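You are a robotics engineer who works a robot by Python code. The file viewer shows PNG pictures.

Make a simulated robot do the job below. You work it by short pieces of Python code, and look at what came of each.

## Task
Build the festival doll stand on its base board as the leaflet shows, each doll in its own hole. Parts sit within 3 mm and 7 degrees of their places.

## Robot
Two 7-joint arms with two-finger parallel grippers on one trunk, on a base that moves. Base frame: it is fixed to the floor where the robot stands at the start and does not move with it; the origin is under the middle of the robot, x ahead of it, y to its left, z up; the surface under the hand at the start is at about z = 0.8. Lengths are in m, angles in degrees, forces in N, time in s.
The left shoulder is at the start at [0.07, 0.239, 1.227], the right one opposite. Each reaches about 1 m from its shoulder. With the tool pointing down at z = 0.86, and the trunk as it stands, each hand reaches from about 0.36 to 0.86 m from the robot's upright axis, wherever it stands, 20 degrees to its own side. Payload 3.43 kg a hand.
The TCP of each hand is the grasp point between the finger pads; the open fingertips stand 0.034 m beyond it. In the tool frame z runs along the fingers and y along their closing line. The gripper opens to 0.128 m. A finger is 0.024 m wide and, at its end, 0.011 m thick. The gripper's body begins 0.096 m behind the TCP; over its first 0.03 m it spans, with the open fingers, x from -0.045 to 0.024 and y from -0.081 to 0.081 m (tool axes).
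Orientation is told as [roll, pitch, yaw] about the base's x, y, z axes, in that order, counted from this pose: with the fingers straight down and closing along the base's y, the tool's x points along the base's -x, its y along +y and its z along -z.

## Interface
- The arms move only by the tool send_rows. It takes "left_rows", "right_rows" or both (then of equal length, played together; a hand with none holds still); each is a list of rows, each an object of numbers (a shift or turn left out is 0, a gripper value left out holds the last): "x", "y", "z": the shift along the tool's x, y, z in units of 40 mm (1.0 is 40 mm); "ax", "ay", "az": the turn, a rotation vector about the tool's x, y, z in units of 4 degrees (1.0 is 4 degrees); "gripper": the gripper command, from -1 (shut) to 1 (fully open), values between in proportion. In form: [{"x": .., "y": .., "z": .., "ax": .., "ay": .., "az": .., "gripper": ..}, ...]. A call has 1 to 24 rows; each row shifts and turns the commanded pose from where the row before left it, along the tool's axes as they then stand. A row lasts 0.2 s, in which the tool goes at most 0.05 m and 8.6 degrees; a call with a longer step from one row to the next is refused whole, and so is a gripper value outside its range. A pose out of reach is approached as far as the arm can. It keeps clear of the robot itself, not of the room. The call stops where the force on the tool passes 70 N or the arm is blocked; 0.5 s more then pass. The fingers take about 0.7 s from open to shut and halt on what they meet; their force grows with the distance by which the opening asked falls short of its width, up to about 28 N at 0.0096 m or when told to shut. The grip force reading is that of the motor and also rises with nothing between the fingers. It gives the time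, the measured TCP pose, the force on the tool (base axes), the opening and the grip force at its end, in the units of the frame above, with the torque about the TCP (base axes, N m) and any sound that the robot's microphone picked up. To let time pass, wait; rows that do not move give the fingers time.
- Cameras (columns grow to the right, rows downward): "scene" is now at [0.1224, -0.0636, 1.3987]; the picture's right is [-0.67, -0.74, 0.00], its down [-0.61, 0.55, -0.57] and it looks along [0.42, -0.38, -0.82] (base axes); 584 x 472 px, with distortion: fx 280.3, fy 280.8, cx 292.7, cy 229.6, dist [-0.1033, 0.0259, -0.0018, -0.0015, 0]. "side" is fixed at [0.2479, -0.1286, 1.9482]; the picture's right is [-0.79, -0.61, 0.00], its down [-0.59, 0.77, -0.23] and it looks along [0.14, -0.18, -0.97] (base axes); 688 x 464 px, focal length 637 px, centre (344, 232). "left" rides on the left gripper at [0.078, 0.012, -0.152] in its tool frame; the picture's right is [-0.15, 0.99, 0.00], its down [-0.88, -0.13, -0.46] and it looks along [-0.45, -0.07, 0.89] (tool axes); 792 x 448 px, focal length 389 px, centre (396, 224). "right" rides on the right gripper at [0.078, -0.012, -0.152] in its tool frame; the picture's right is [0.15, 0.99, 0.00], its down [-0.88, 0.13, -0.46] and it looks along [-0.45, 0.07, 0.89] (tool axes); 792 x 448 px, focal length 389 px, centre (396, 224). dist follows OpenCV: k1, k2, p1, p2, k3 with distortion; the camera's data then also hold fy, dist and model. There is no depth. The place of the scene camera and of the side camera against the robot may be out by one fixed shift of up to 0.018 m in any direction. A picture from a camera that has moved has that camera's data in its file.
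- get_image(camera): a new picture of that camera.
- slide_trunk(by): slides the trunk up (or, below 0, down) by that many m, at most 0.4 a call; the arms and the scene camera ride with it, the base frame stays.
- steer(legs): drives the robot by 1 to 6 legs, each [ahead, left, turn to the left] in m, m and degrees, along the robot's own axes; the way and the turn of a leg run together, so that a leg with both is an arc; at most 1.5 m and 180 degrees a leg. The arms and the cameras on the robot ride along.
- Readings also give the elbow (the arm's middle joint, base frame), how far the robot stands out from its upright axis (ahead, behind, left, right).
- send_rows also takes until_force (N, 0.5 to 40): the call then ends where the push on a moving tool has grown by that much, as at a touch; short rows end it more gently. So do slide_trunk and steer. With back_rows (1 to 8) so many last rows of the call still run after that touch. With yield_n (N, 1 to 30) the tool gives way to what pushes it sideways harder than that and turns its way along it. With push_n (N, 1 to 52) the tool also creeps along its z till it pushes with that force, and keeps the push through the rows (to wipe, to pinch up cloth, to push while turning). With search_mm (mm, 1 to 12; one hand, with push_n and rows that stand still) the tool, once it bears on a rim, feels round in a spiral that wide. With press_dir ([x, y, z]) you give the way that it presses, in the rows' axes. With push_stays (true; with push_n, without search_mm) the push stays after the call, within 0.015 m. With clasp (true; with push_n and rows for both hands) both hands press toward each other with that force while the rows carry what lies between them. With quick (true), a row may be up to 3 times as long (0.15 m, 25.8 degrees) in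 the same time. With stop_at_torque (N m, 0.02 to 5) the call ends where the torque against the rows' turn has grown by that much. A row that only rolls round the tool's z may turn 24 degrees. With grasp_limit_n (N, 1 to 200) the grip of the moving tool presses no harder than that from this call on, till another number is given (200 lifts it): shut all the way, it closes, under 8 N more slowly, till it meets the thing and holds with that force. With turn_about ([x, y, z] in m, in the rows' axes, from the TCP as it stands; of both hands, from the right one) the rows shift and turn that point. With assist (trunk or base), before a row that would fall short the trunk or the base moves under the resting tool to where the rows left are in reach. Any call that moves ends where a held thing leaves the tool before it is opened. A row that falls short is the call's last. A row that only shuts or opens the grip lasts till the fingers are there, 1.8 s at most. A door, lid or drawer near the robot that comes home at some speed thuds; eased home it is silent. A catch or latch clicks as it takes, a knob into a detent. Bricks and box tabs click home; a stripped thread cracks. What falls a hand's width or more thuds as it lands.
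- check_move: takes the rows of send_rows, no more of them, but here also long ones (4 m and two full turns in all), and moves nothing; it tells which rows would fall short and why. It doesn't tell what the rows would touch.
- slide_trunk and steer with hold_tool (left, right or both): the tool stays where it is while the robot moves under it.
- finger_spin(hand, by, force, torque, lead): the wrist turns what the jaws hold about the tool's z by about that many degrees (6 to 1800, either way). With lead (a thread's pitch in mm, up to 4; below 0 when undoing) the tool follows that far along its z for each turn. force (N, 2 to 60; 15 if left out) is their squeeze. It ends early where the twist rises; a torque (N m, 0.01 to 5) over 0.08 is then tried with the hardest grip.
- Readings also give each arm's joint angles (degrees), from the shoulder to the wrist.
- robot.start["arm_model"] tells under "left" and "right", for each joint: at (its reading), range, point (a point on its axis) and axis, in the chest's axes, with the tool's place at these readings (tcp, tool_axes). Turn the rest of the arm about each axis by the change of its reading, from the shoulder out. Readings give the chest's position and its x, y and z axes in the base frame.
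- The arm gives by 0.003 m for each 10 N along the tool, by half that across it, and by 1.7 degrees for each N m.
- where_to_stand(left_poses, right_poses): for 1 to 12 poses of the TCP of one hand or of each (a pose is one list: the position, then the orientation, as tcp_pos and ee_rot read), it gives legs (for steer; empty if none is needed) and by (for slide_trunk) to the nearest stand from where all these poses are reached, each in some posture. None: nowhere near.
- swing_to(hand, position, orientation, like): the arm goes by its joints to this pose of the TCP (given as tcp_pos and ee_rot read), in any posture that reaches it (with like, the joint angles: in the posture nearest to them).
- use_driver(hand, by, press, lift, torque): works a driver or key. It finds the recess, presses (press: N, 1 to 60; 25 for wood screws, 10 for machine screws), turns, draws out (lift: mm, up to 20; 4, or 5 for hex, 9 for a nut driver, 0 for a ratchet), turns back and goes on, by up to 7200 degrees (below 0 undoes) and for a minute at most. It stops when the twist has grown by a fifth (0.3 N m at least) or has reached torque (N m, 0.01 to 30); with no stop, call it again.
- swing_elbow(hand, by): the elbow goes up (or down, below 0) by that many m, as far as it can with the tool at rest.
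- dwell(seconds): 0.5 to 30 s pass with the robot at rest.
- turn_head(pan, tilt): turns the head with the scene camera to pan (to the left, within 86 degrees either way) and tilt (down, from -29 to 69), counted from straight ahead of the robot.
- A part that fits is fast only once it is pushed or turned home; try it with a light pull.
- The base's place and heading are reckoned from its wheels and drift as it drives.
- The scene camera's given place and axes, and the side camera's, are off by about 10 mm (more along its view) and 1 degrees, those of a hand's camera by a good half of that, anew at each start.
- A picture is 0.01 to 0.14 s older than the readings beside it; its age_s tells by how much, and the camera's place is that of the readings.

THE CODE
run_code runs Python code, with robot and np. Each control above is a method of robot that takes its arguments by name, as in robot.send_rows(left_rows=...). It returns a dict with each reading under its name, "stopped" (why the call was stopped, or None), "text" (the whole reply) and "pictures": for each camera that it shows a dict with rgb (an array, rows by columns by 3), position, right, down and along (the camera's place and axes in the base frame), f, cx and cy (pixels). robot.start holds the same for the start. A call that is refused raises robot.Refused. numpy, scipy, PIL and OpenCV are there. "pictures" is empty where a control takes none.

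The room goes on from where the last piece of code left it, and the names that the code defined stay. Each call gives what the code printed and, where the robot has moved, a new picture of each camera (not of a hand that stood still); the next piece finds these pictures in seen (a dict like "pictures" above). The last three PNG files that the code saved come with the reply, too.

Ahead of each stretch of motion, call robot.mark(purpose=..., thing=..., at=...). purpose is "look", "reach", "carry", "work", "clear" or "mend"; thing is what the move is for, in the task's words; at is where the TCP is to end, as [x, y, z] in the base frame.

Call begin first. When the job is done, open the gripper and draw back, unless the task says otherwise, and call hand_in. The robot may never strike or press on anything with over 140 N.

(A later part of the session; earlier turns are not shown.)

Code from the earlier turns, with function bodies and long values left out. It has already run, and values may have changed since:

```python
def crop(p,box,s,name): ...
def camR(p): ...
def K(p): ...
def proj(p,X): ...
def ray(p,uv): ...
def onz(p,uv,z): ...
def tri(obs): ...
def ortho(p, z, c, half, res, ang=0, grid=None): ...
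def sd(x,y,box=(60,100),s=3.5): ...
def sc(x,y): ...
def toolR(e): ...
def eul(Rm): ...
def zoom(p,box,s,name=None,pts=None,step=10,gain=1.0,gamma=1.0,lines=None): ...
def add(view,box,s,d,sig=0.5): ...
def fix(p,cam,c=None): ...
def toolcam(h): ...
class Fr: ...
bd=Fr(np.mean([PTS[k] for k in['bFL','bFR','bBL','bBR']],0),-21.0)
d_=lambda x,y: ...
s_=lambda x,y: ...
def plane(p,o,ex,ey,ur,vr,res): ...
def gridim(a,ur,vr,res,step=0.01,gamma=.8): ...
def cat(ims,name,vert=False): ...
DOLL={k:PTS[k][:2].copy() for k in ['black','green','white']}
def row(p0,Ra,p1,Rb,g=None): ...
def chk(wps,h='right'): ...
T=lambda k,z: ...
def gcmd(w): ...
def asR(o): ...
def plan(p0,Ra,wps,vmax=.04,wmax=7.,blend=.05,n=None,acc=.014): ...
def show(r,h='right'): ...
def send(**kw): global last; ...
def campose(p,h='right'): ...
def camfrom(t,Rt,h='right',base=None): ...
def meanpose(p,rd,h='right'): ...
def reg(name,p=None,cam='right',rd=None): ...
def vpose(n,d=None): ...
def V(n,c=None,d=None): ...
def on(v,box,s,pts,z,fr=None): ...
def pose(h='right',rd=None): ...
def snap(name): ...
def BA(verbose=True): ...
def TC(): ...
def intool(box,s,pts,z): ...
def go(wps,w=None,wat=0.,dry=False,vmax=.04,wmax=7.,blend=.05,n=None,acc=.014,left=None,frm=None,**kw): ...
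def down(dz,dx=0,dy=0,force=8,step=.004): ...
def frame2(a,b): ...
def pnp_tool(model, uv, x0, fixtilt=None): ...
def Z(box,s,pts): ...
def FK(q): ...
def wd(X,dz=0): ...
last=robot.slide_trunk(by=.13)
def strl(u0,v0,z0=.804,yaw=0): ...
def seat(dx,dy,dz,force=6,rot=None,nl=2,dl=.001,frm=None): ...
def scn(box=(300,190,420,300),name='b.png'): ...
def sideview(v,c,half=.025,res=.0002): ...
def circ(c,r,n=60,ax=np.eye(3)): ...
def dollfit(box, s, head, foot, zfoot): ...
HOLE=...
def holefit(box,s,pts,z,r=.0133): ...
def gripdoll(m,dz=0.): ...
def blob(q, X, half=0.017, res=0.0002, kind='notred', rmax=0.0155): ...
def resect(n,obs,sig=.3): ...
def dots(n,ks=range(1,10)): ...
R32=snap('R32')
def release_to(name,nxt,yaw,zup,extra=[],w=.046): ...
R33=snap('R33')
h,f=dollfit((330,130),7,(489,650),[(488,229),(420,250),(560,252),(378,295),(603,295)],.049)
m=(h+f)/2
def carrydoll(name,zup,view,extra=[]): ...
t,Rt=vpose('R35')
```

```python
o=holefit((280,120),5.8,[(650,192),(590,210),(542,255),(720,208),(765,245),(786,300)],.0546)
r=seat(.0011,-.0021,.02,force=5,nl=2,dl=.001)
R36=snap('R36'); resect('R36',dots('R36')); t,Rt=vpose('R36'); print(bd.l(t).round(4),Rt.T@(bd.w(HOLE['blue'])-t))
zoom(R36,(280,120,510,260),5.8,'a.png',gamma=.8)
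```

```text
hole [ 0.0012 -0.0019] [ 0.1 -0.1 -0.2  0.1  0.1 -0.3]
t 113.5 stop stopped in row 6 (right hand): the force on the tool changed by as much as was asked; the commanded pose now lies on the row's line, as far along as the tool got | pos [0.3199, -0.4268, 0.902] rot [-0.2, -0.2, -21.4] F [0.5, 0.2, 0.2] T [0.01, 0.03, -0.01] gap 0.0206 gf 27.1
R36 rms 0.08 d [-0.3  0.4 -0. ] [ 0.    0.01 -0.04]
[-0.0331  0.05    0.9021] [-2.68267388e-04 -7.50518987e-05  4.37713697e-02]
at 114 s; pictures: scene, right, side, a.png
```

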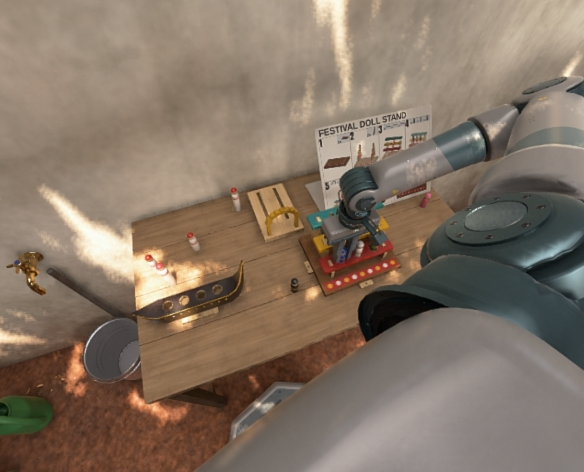

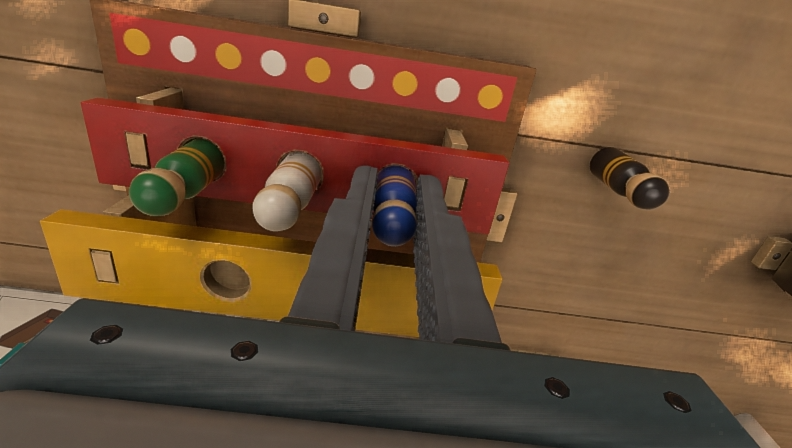

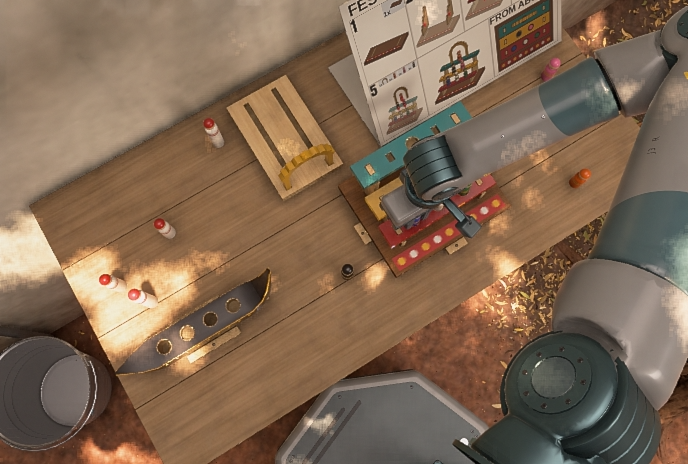

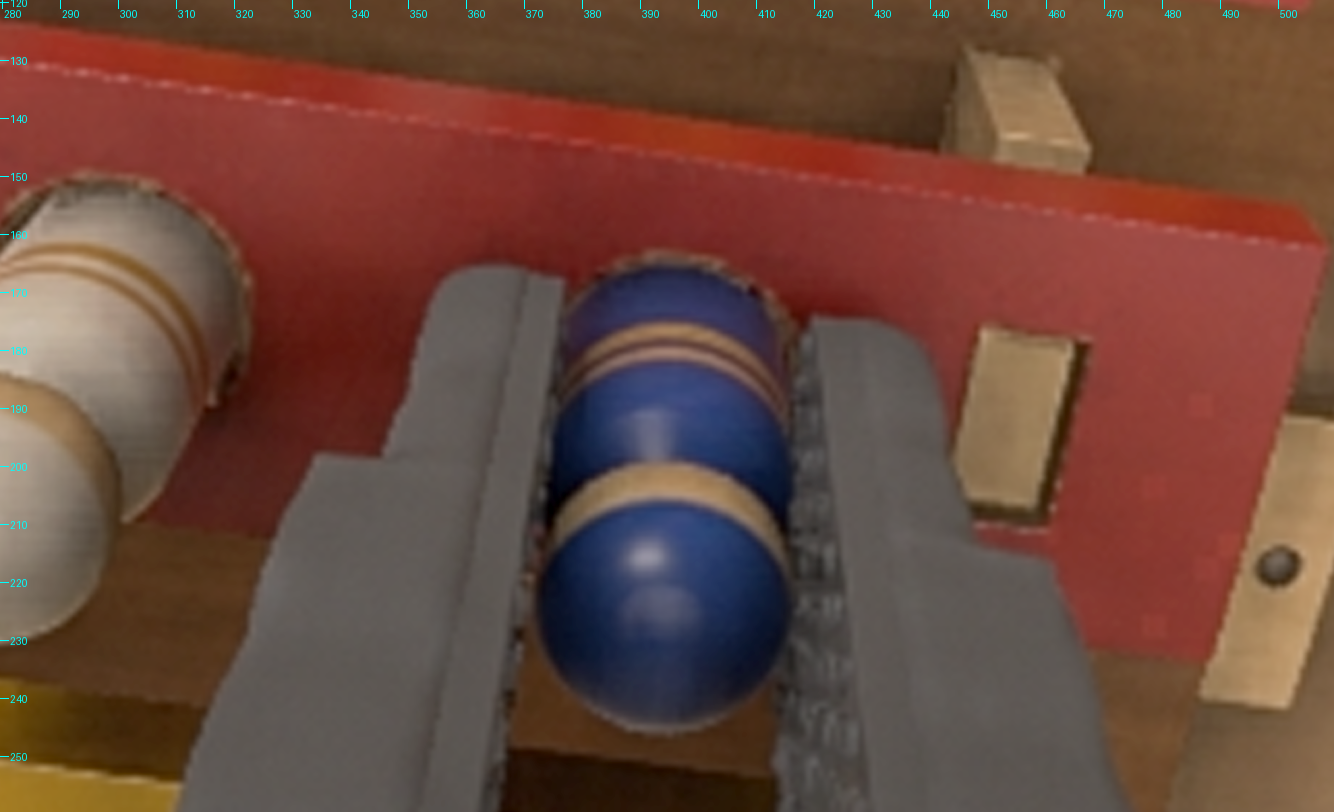

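```python
for n in ['R35','R36']:
    c,rad=blob(V(n),bd.w([.014,-.0285,.8985]),kind='notyel'); print(n,bd.l(c).round(4),rad)
c,rad=blob(V('R28'),bd.w([.014,.0235,.8985]),kind='notyel'); print(bd.l(c).round(4),rad)
r=release_to('blue','black',-21,.975)
R37=snap('R37'); print(vpose('R37')[0].round(4),eul(vpose('R37')[1]),last['right_joint angles'])
zoom(R37,(330,130,470,280),7,'a.png',gamma=.7)
```

```text
R35 [ 0.0145 -0.0277  0.8985] 0.012068383136205747
R36 [ 0.0143 -0.0287  0.8985] 0.012668537587814438
[0.0141 0.0236 0.8985] 0.012769144689398148
t 114.2 stop None | pos [0.3199, -0.4267, 0.9021] rot [-0.2, -0.2, -21.4] F [-0.1, -0.2, 0.6] T [0.01, -0.02, -0.01] gap 0.0337 gf 0.1
t 116.9 stop None | pos [0.356, -0.2878, 0.8506] rot [0.0, 0.2, -20.9] F [0.1, 0.0, -0.1] T [-0.01, 0.0, 0.02] gap 0.0457 gf 0.1
[ 0.3558 -0.2881  0.8508] [-2.23701601e-03  1.91824564e-01 -2.08726929e+01] [41.1, 59.3, -84.4, 128.5, -132.8, 77.5, -86.3]
at 117 s; pictures: scene, right, side, a.png
```

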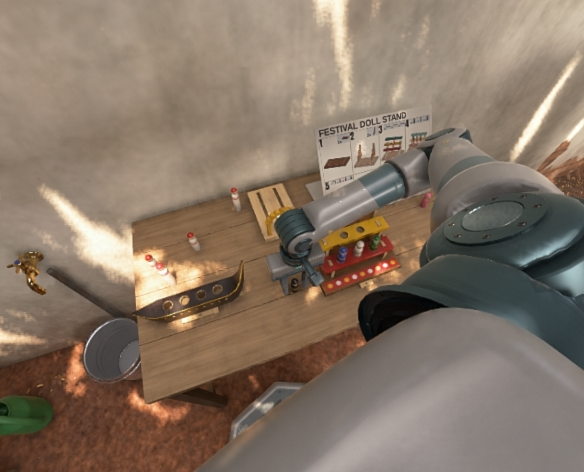

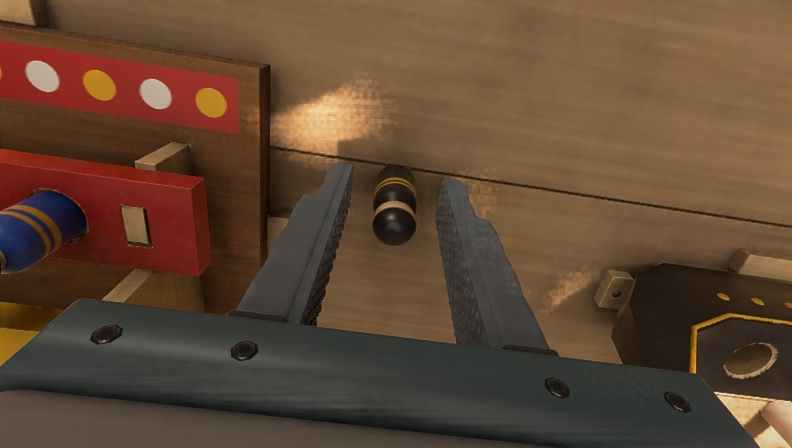

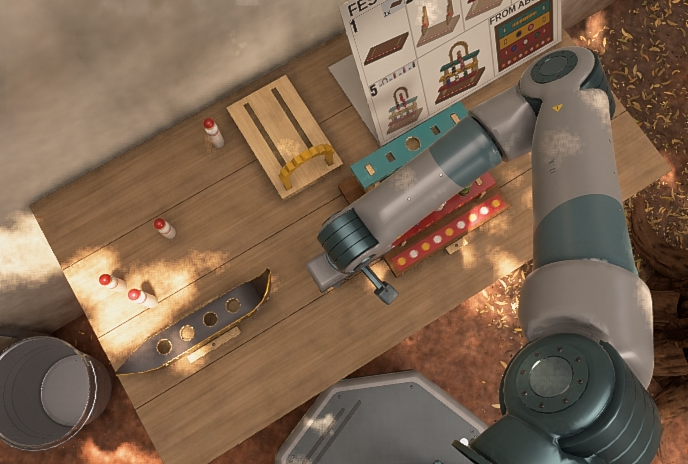

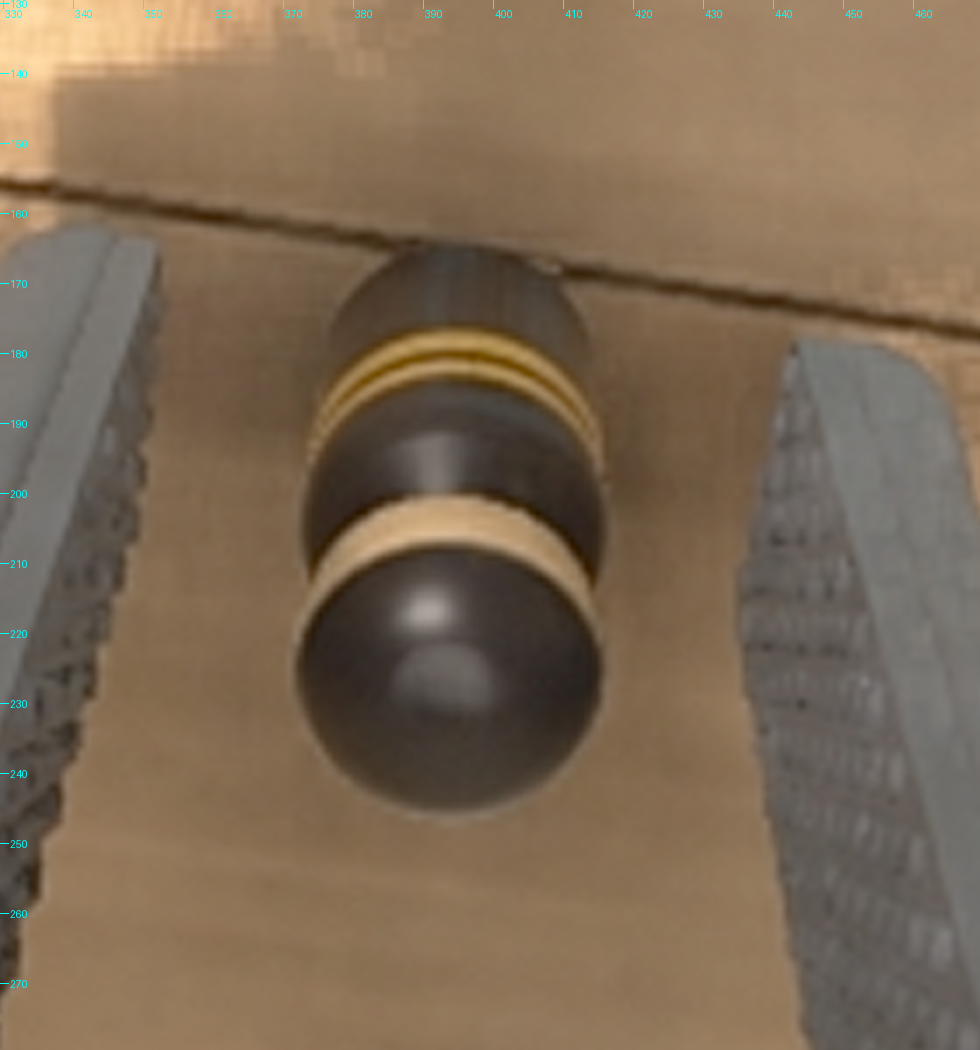

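```python
h,f=dollfit((330,130),7,(450,660),[(462,243),(395,262),(533,267),(352,305),(575,308)],.0495)
m=(h+f)/2
gripdoll(m,.001)
snap('R38'); print(vpose('R38')[0].round(4))
HOLE.update(black=(.0141,.0235,.8985),pink=(.0143,-.0286,.8985))
carrydoll('black',.99,'R39')
resect('R39',dots('R39')); t,Rt=vpose('R39'); print(bd.l(t),Rt.T@(bd.w(HOLE['black'])-t))
c,rad=blob(V('R39'),bd.w(HOLE['pink']),kind='notyel'); print(bd.l(c).round(4),rad)
```

```text
head [-0.0023  0.      0.0025] foot [-0.0008  0.0001]
t 117.7 stop None | pos [0.3572, -0.2883, 0.8497] rot [0.0, 0.3, -20.9] F [-0.1, -0.3, -0.3] T [0.01, 0.03, 0.02] gap 0.0207 gf 27.7
[ 0.3578 -0.2881  0.8499]
t 120.5 stop None | pos [0.3522, -0.4694, 0.9536] rot [0.2, -0.4, -20.9] F [0.1, -0.6, -1.3] T [0.04, 0.05, -0.01] gap 0.0207 gf 28.1
[0.0124 0.0224 0.9541] [  0.16576511  -0.36028912 -20.8908058 ] [46.4, 87.1, -78.2, 128.3, -113.0, 66.6, -113.3]
code58:8: RuntimeWarning: divide by zero encountered in divide
  m=((f-bg)/(fg-bg)>.5)&(rr<rmax)
code58:8: RuntimeWarning: invalid value encountered in divide
  m=((f-bg)/(fg-bg)>.5)&(rr<rmax)
R39 rms 0.07 d [ 0.5 -0.5 -0. ] [-0.02 -0.01 -0.01]
[0.01305238 0.02206679 0.95403889] [-0.00068205  0.00127918  0.05554834]
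[ 0.0144 -0.0287  0.8985] 0.012597482957154207
at 120 s; pictures: scene, right, side, a.png
```

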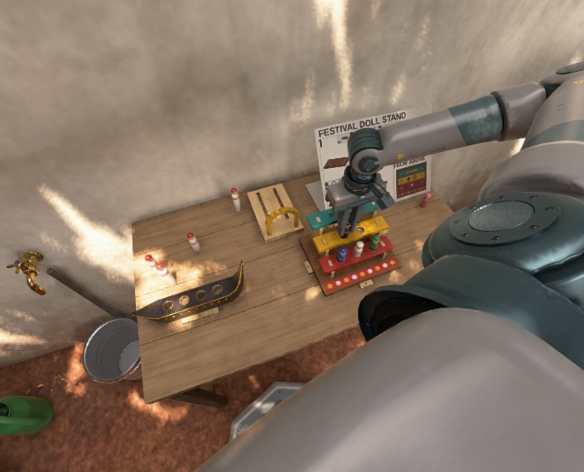

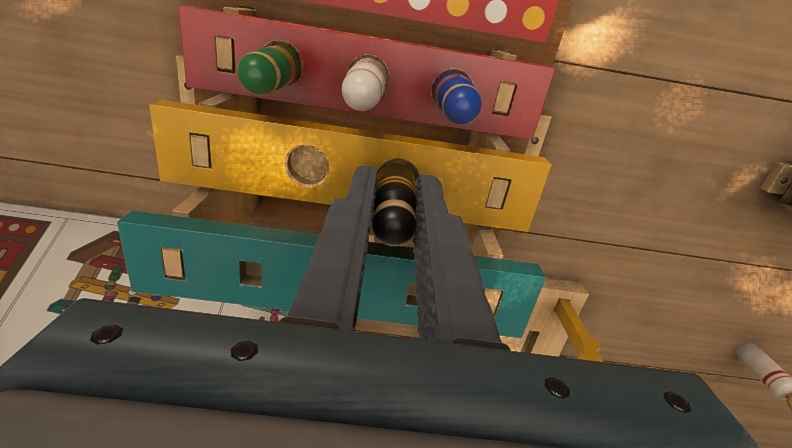

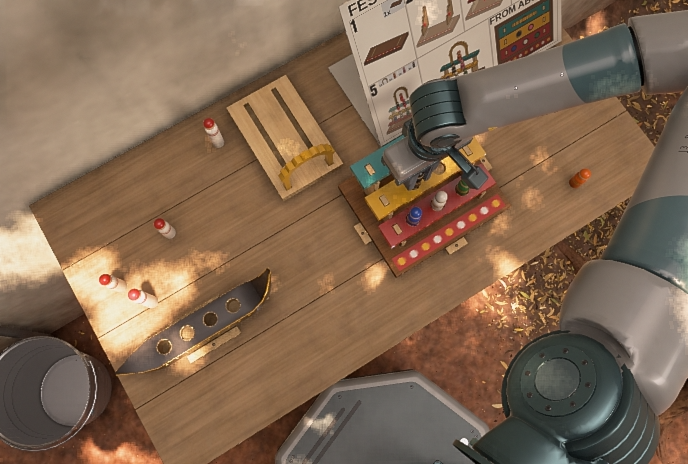

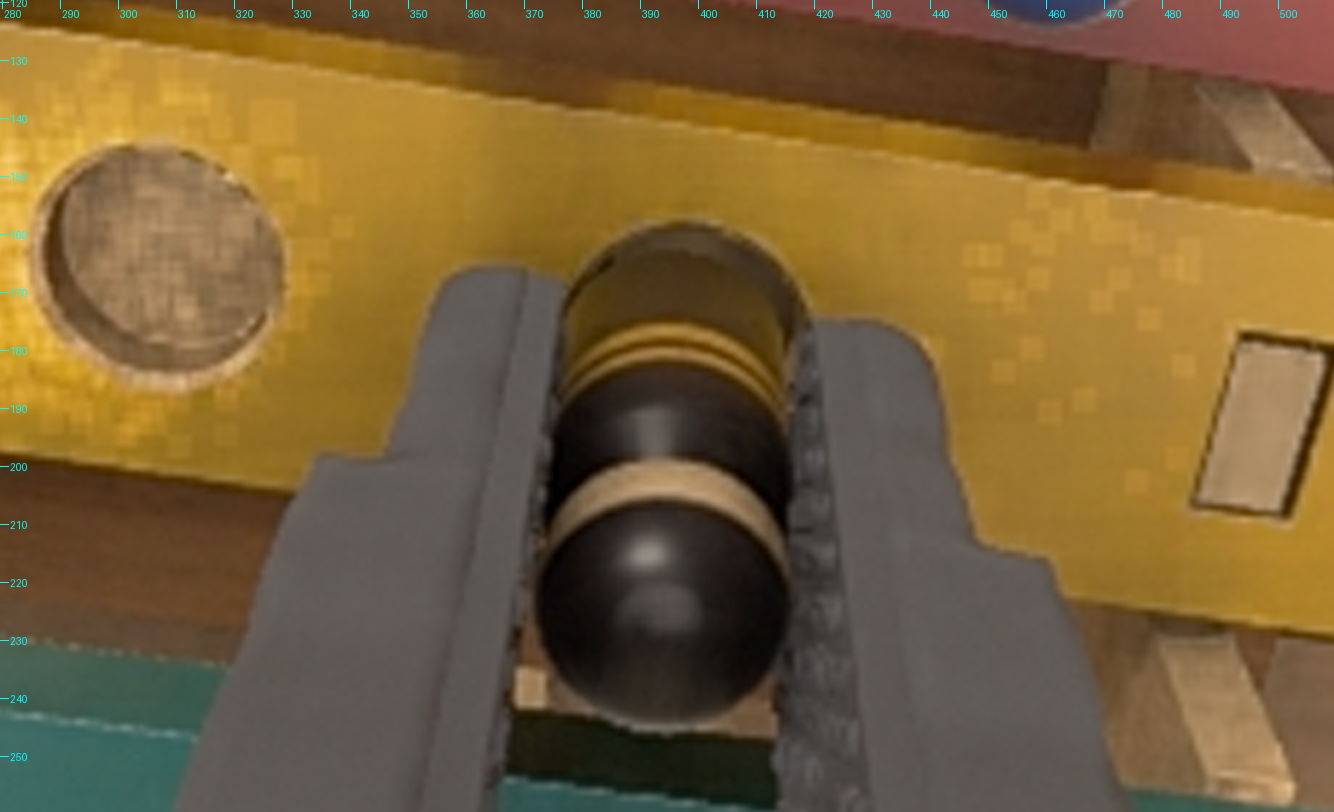

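```python
o=holefit((280,120),5.8,[(690,218),(620,237),(575,278),(750,234),(793,272),(815,320)],.0555)
r=seat(-.0007,.0011,.02,force=5,nl=2,dl=.0015)
R40=snap('R40'); resect('R40',dots('R40',[1,2])); t,Rt=vpose('R40'); print(bd.l(t).round(4),Rt.T@(bd.w(HOLE['black'])-t))
zoom(R40,(280,120,510,260),5.8,'a.png',gamma=.8)
```

```text
hole [-0.0013  0.0014] [ 0.2 -0.1 -0.2  0.1 -0.1 -0.2]
t 122.3 stop stopped in row 7 (right hand): the force on the tool changed by as much as was asked; the commanded pose now lies on the row's line, as far along as the tool got | pos [0.3543, -0.469, 0.9417] rot [0.0, -0.3, -20.9] F [-0.4, -0.5, -0.1] T [0.02, 0.01, 0.04] gap 0.0207 gf 27.3
R40 rms 0.02 d [0.  0.6 0.2] [ 0.02  0.   -0.01]
[0.0144 0.0244 0.9415] [ 0.00045795 -0.00090626  0.04301879]
at 122 s; pictures: scene, right, side, a.png
```

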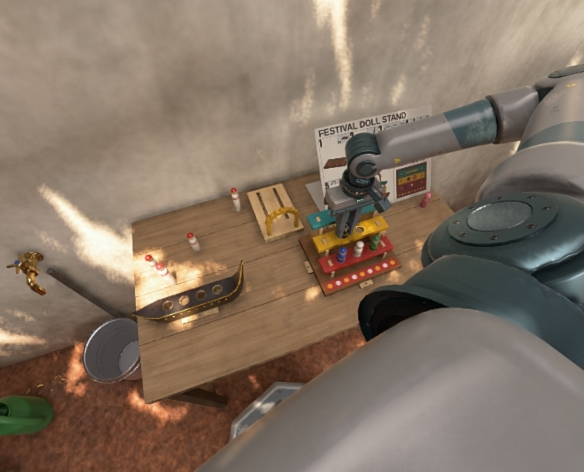

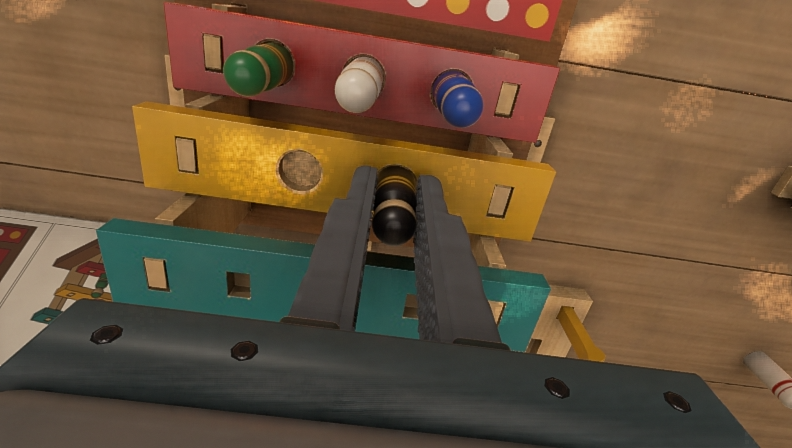

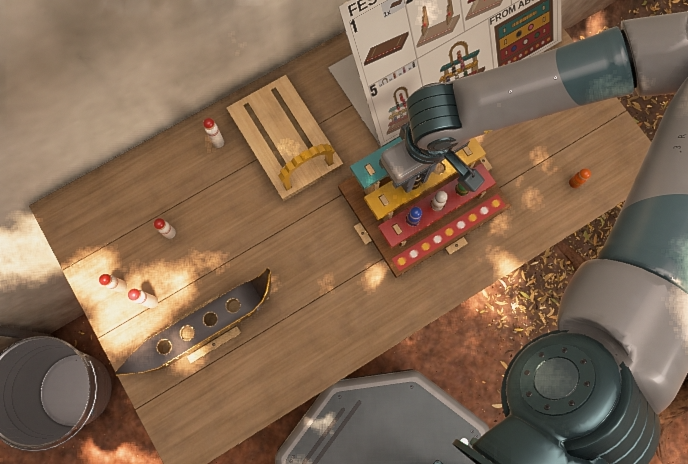

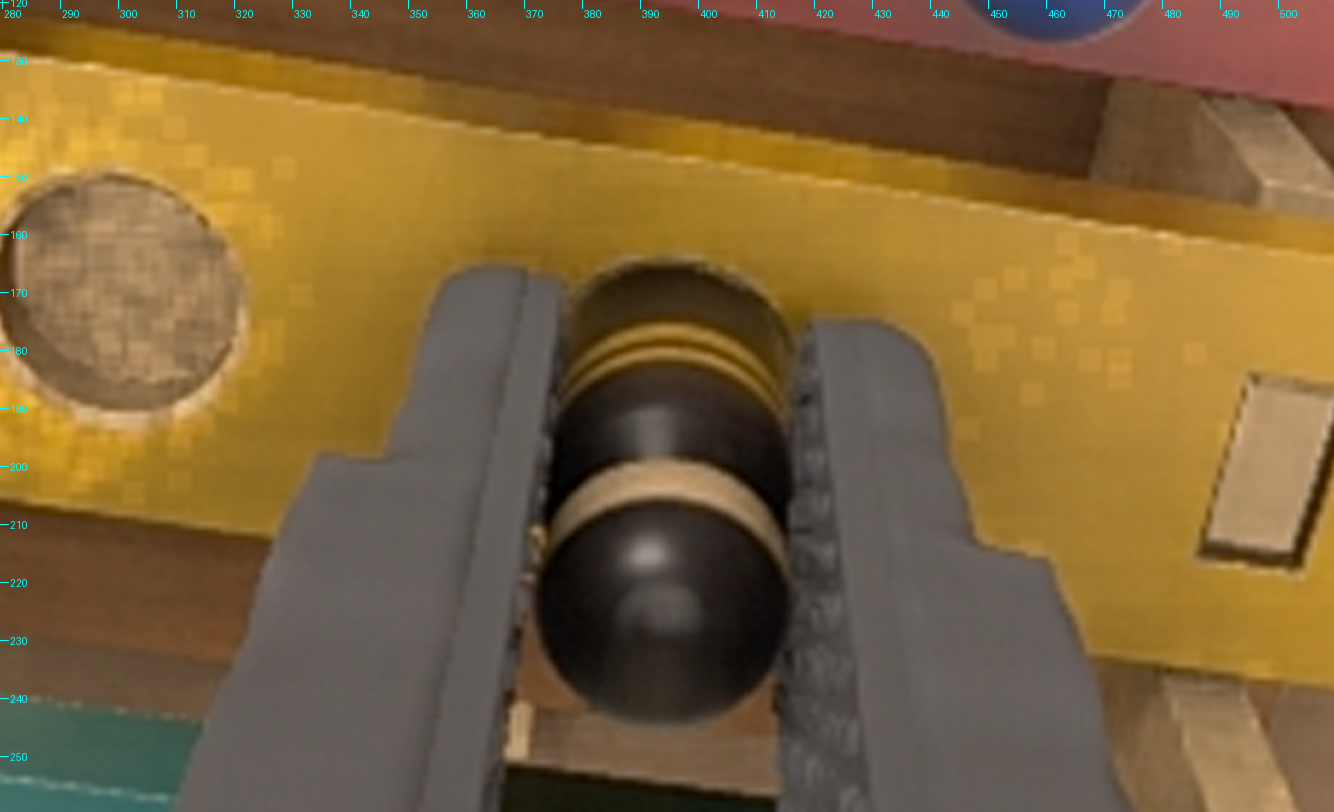

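```python
r=release_to('black','pink',-50,1.02)
R41=snap('R41'); print(vpose('R41')[0].round(4),eul(vpose('R41')[1]),last['right_joint angles'])
zoom(R41,(330,130,470,280),7,'a.png',gamma=.8)
```

```text
t 123.0 stop None | pos [0.3546, -0.4693, 0.9418] rot [0.1, -0.3, -20.9] F [-0.7, -0.1, 1.1] T [0.0, 0.01, 0.0] gap 0.0345 gf 0.1
t 126.9 stop None | pos [0.2853, -0.8343, 0.8501] rot [0.0, -0.1, -50.2] F [0.0, -0.3, 0.6] T [0.01, 0.0, -0.02] gap 0.0458 gf 0.0
[ 0.2847 -0.8335  0.8498] [-6.97101757e-02  1.38429259e-02 -5.01327134e+01] [41.3, 86.7, -94.5, 62.6, -61.2, 42.9, -166.5]
at 127 s; pictures: scene, right, side, a.png
```

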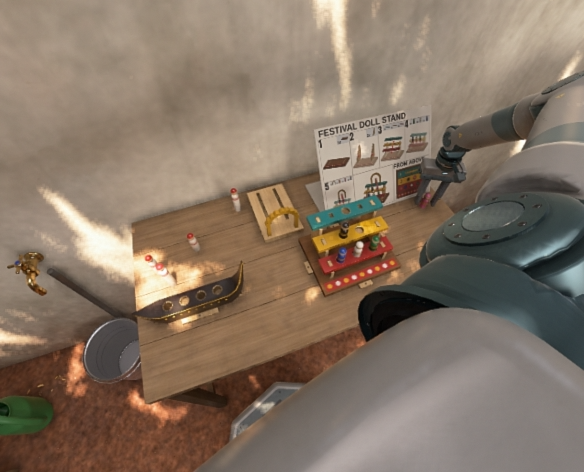

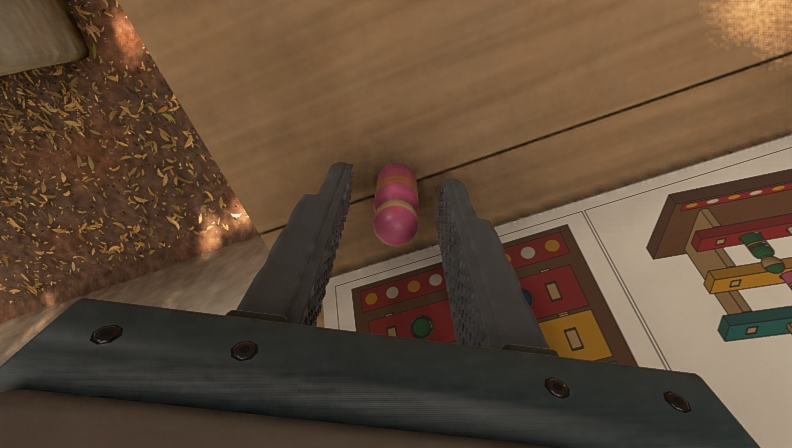

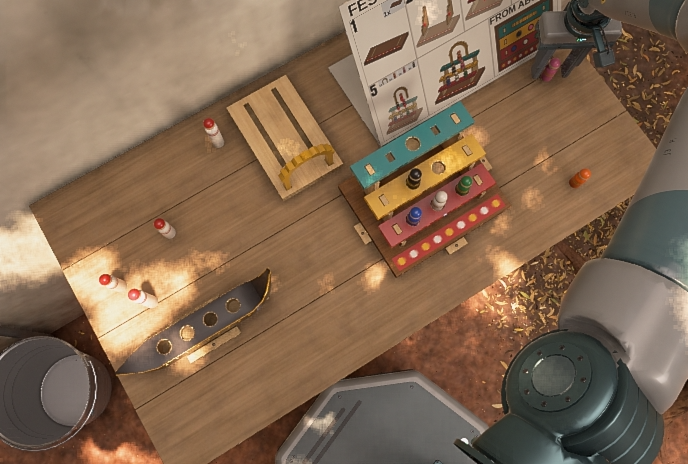

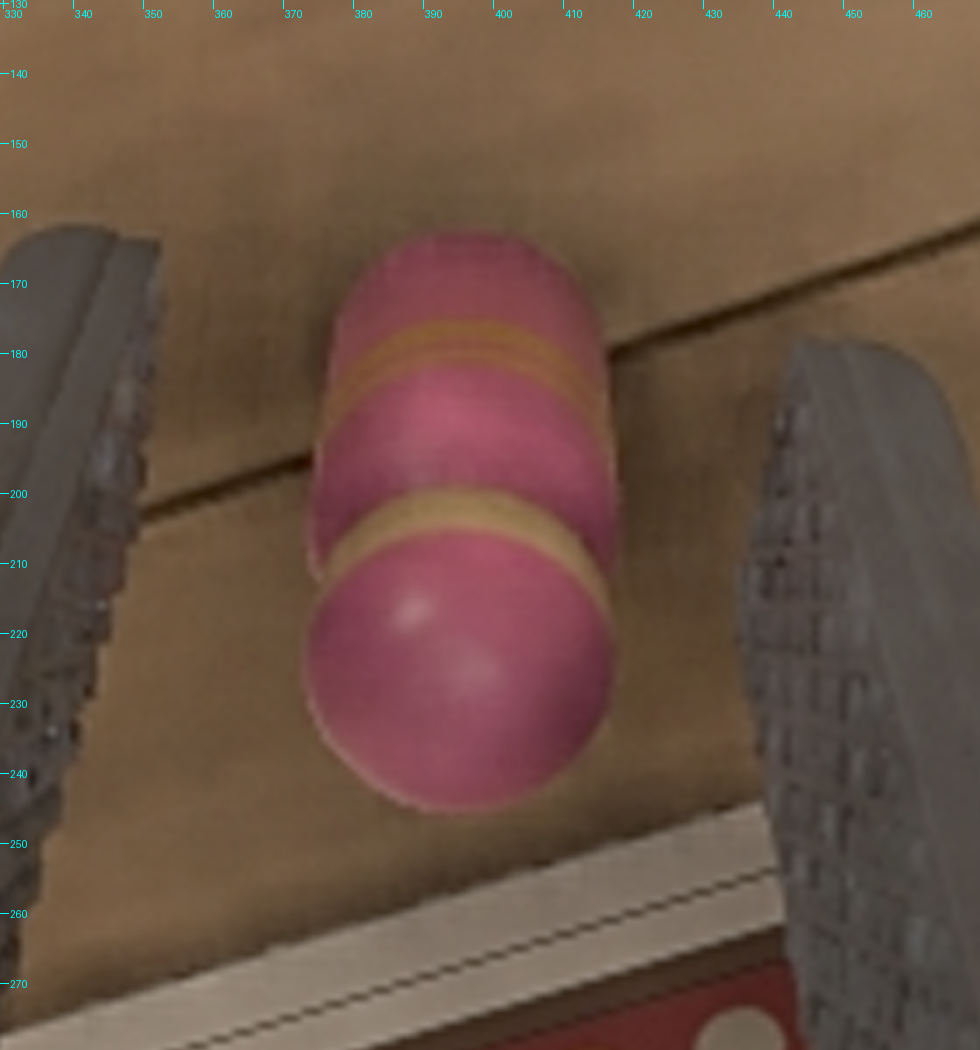

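```python
h,f=dollfit((330,130),7,(460,653),[(470,229),(402,250),(542,252),(358,295),(585,295)],.048)
m=(h+f)/2
gripdoll(m,0)
snap('R42'); print(vpose('R42')[0].round(4))
carrydoll('pink',1.02,'R43')
q=V('R43'); t,Rt=vpose('R43')
resect('R43',dots('R43',[1,2,3])); t,Rt=vpose('R43'); print(bd.l(t),Rt.T@(bd.w(HOLE['pink'])-t))
```

```text
head [-0.0009  0.0005  0.001 ] foot [0.001  0.0006]
t 127.8 stop None | pos [0.2861, -0.8342, 0.85] rot [-0.1, 0.0, -50.2] F [1.1, 0.0, 0.2] T [-0.02, 0.03, -0.03] gap 0.0203 gf 27.9
[ 0.2867 -0.8336  0.8499]
t 131.5 stop None | pos [0.333, -0.5161, 0.955] rot [0.1, 0.1, -20.8] F [0.3, 0.3, 0.1] T [0.01, 0.03, -0.01] gap 0.0203 gf 27.3
[ 0.0115 -0.0288  0.955 ] [  0.11036322   0.158964   -20.81408184] [43.1, 93.2, -77.0, 125.3, -109.1, 61.3, -121.8]
R43 rms 0.08 d [-0.1 -0.5  0.1] [-0.01  0.   -0.01]
[ 0.01159651 -0.02928745  0.95508732] [-0.00286202  0.00057748  0.05658075]
at 132 s; pictures: scene, right, side, a.png
```

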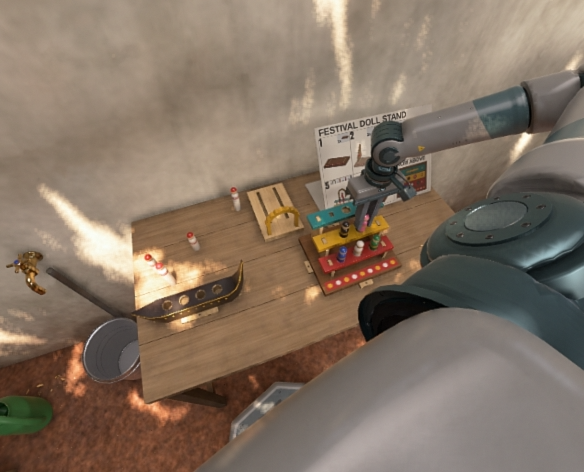

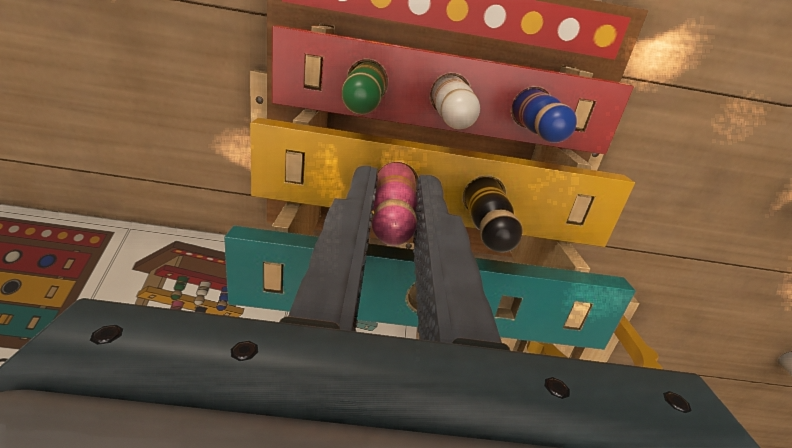

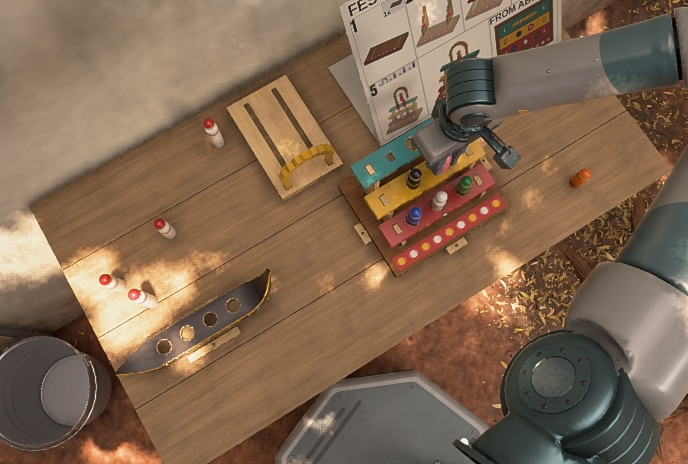

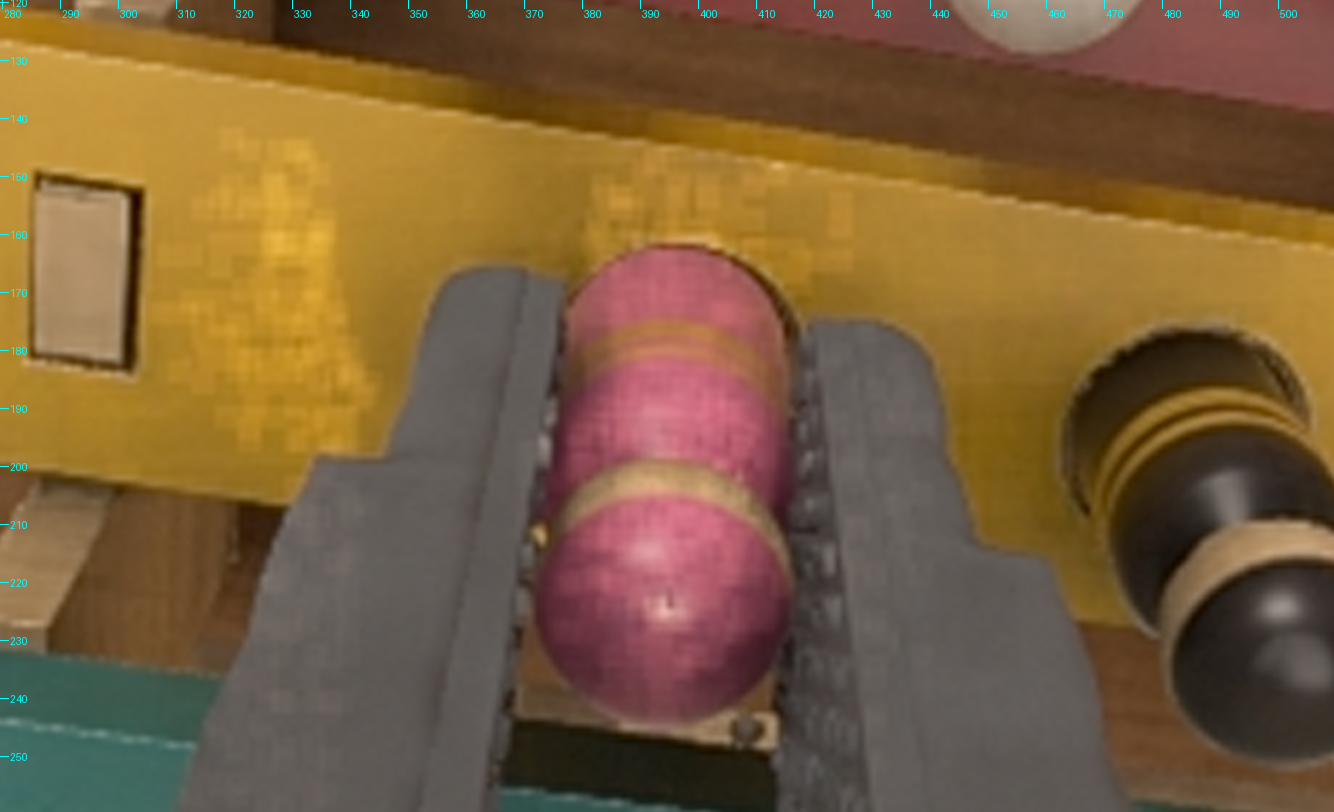

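```python
o=holefit((280,120),5.8,[(680,235),(615,254),(750,256),(790,295),(805,335)],.0566)
r=seat(-.003,.0005,.021,force=5,nl=2,dl=.0012)
R44=snap('R44'); resect('R44',dots('R44',[1,2,3])); t,Rt=vpose('R44'); print(bd.l(t).round(4),Rt.T@(bd.w(HOLE['pink'])-t))
zoom(R44,(280,120,510,260),5.8,'a.png',gamma=.8)
```

```text
hole [-0.0034  0.0009] [ 0.2 -0.3  0.1  0.  -0.2]
t 133.4 stop stopped in row 7 (right hand): the force on the tool changed by as much as was asked; the commanded pose now lies on the row's line, as far along as the tool got | pos [0.3372, -0.5174, 0.9415] rot [0.1, 0.2, -20.8] F [-1.2, 1.2, 0.2] T [0.01, 0.06, 0.0] gap 0.0203 gf 28.1
R44 rms 0.08 d [-0.   0.   0.2] [ 0.01  0.   -0.02]
[ 0.0156 -0.0286  0.942 ] [ 1.11001175e-03 -8.32313875e-05  4.34757762e-02]
at 133 s; pictures: scene, right, side, a.png
```

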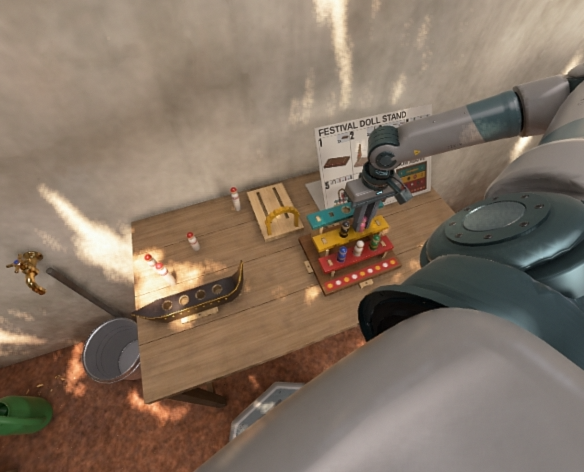

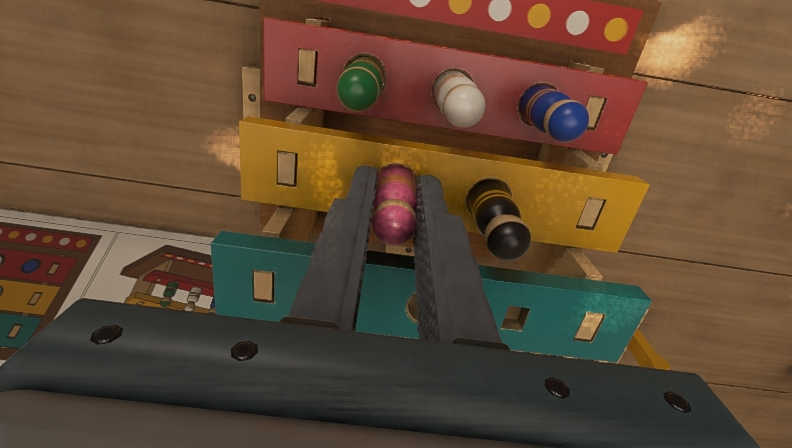

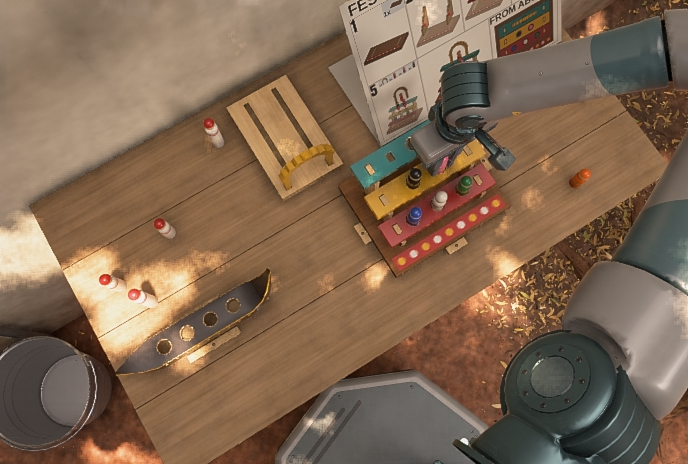

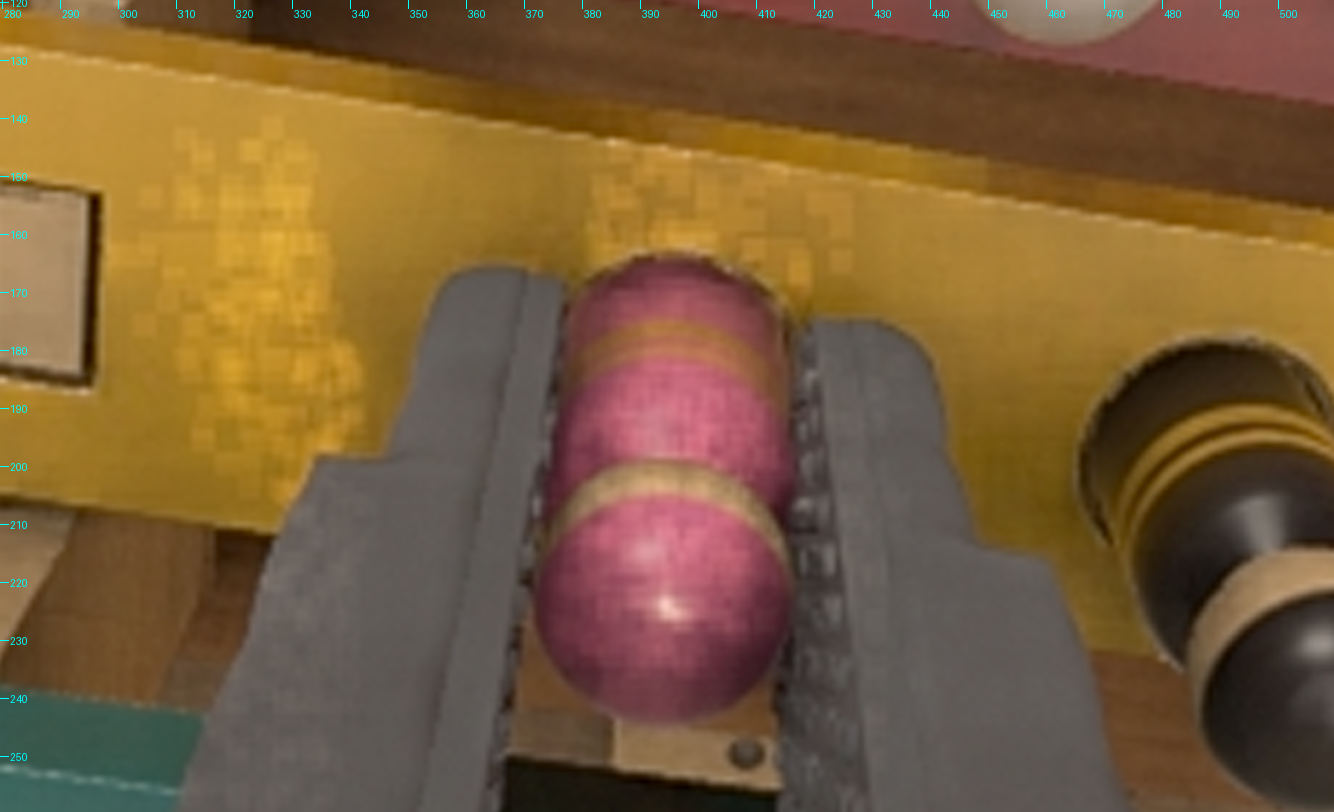

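```python
for n,vs in [('R39',[-.088,-.048]),('R40',[-.088,-.048]),('R43',[-.088,.042,.082]),('R44',[-.088,.042,.082])]:
    for v in vs:
        c,rad=blob(V(n),bd.w([.062,v,.9385]),kind='notteal',rmax=.0165,half=.018); print(n,bd.l(c).round(4),round(rad,4))
r=release_to('pink','orange',-50,1.01)
R45=snap('R45'); print(vpose('R45')[0].round(4),eul(vpose('R45')[1]),last['right_joint angles'])
zoom(R45,(330,130,470,280),7,'a.png',gamma=.8)
```

```text
R39 [ 0.0637 -0.0882  0.9385] 0.008
R39 [ 0.064  -0.0478  0.9385] 0.0073
R40 [ 0.0634 -0.0876  0.9385] 0.008
R40 [ 0.0637 -0.0472  0.9385] 0.0073
R43 [ 0.0633 -0.0877  0.9385] 0.008
R43 [0.0654 0.0377 0.9385] 0.0097
R43 [0.0626 0.0825 0.9385] 0.0083
R44 [ 0.0635 -0.0879  0.9385] 0.008
R44 [0.0635 0.0423 0.9385] 0.0074
R44 [0.0629 0.0826 0.9385] 0.0083
t 134.1 stop None | pos [0.3368, -0.5174, 0.9435] rot [-0.1, -0.3, -20.8] F [0.2, 0.4, 0.0] T [0.01, 0.01, -0.02] gap 0.0342 gf 0.0
t 137.3 stop None | pos [0.1249, -0.6836, 0.8484] rot [0.0, 0.2, -49.7] F [-0.2, 0.2, 0.3] T [0.0, 0.01, 0.03] gap 0.0455 gf 0.0
[ 0.1249 -0.6838  0.848 ] [ 1.49266588e-02  2.27376518e-01 -4.96851768e+01] [42.4, 103.3, -113.6, 104.3, -100.8, 19.6, -124.4]
at 137 s; pictures: scene, right, side, a.png
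```

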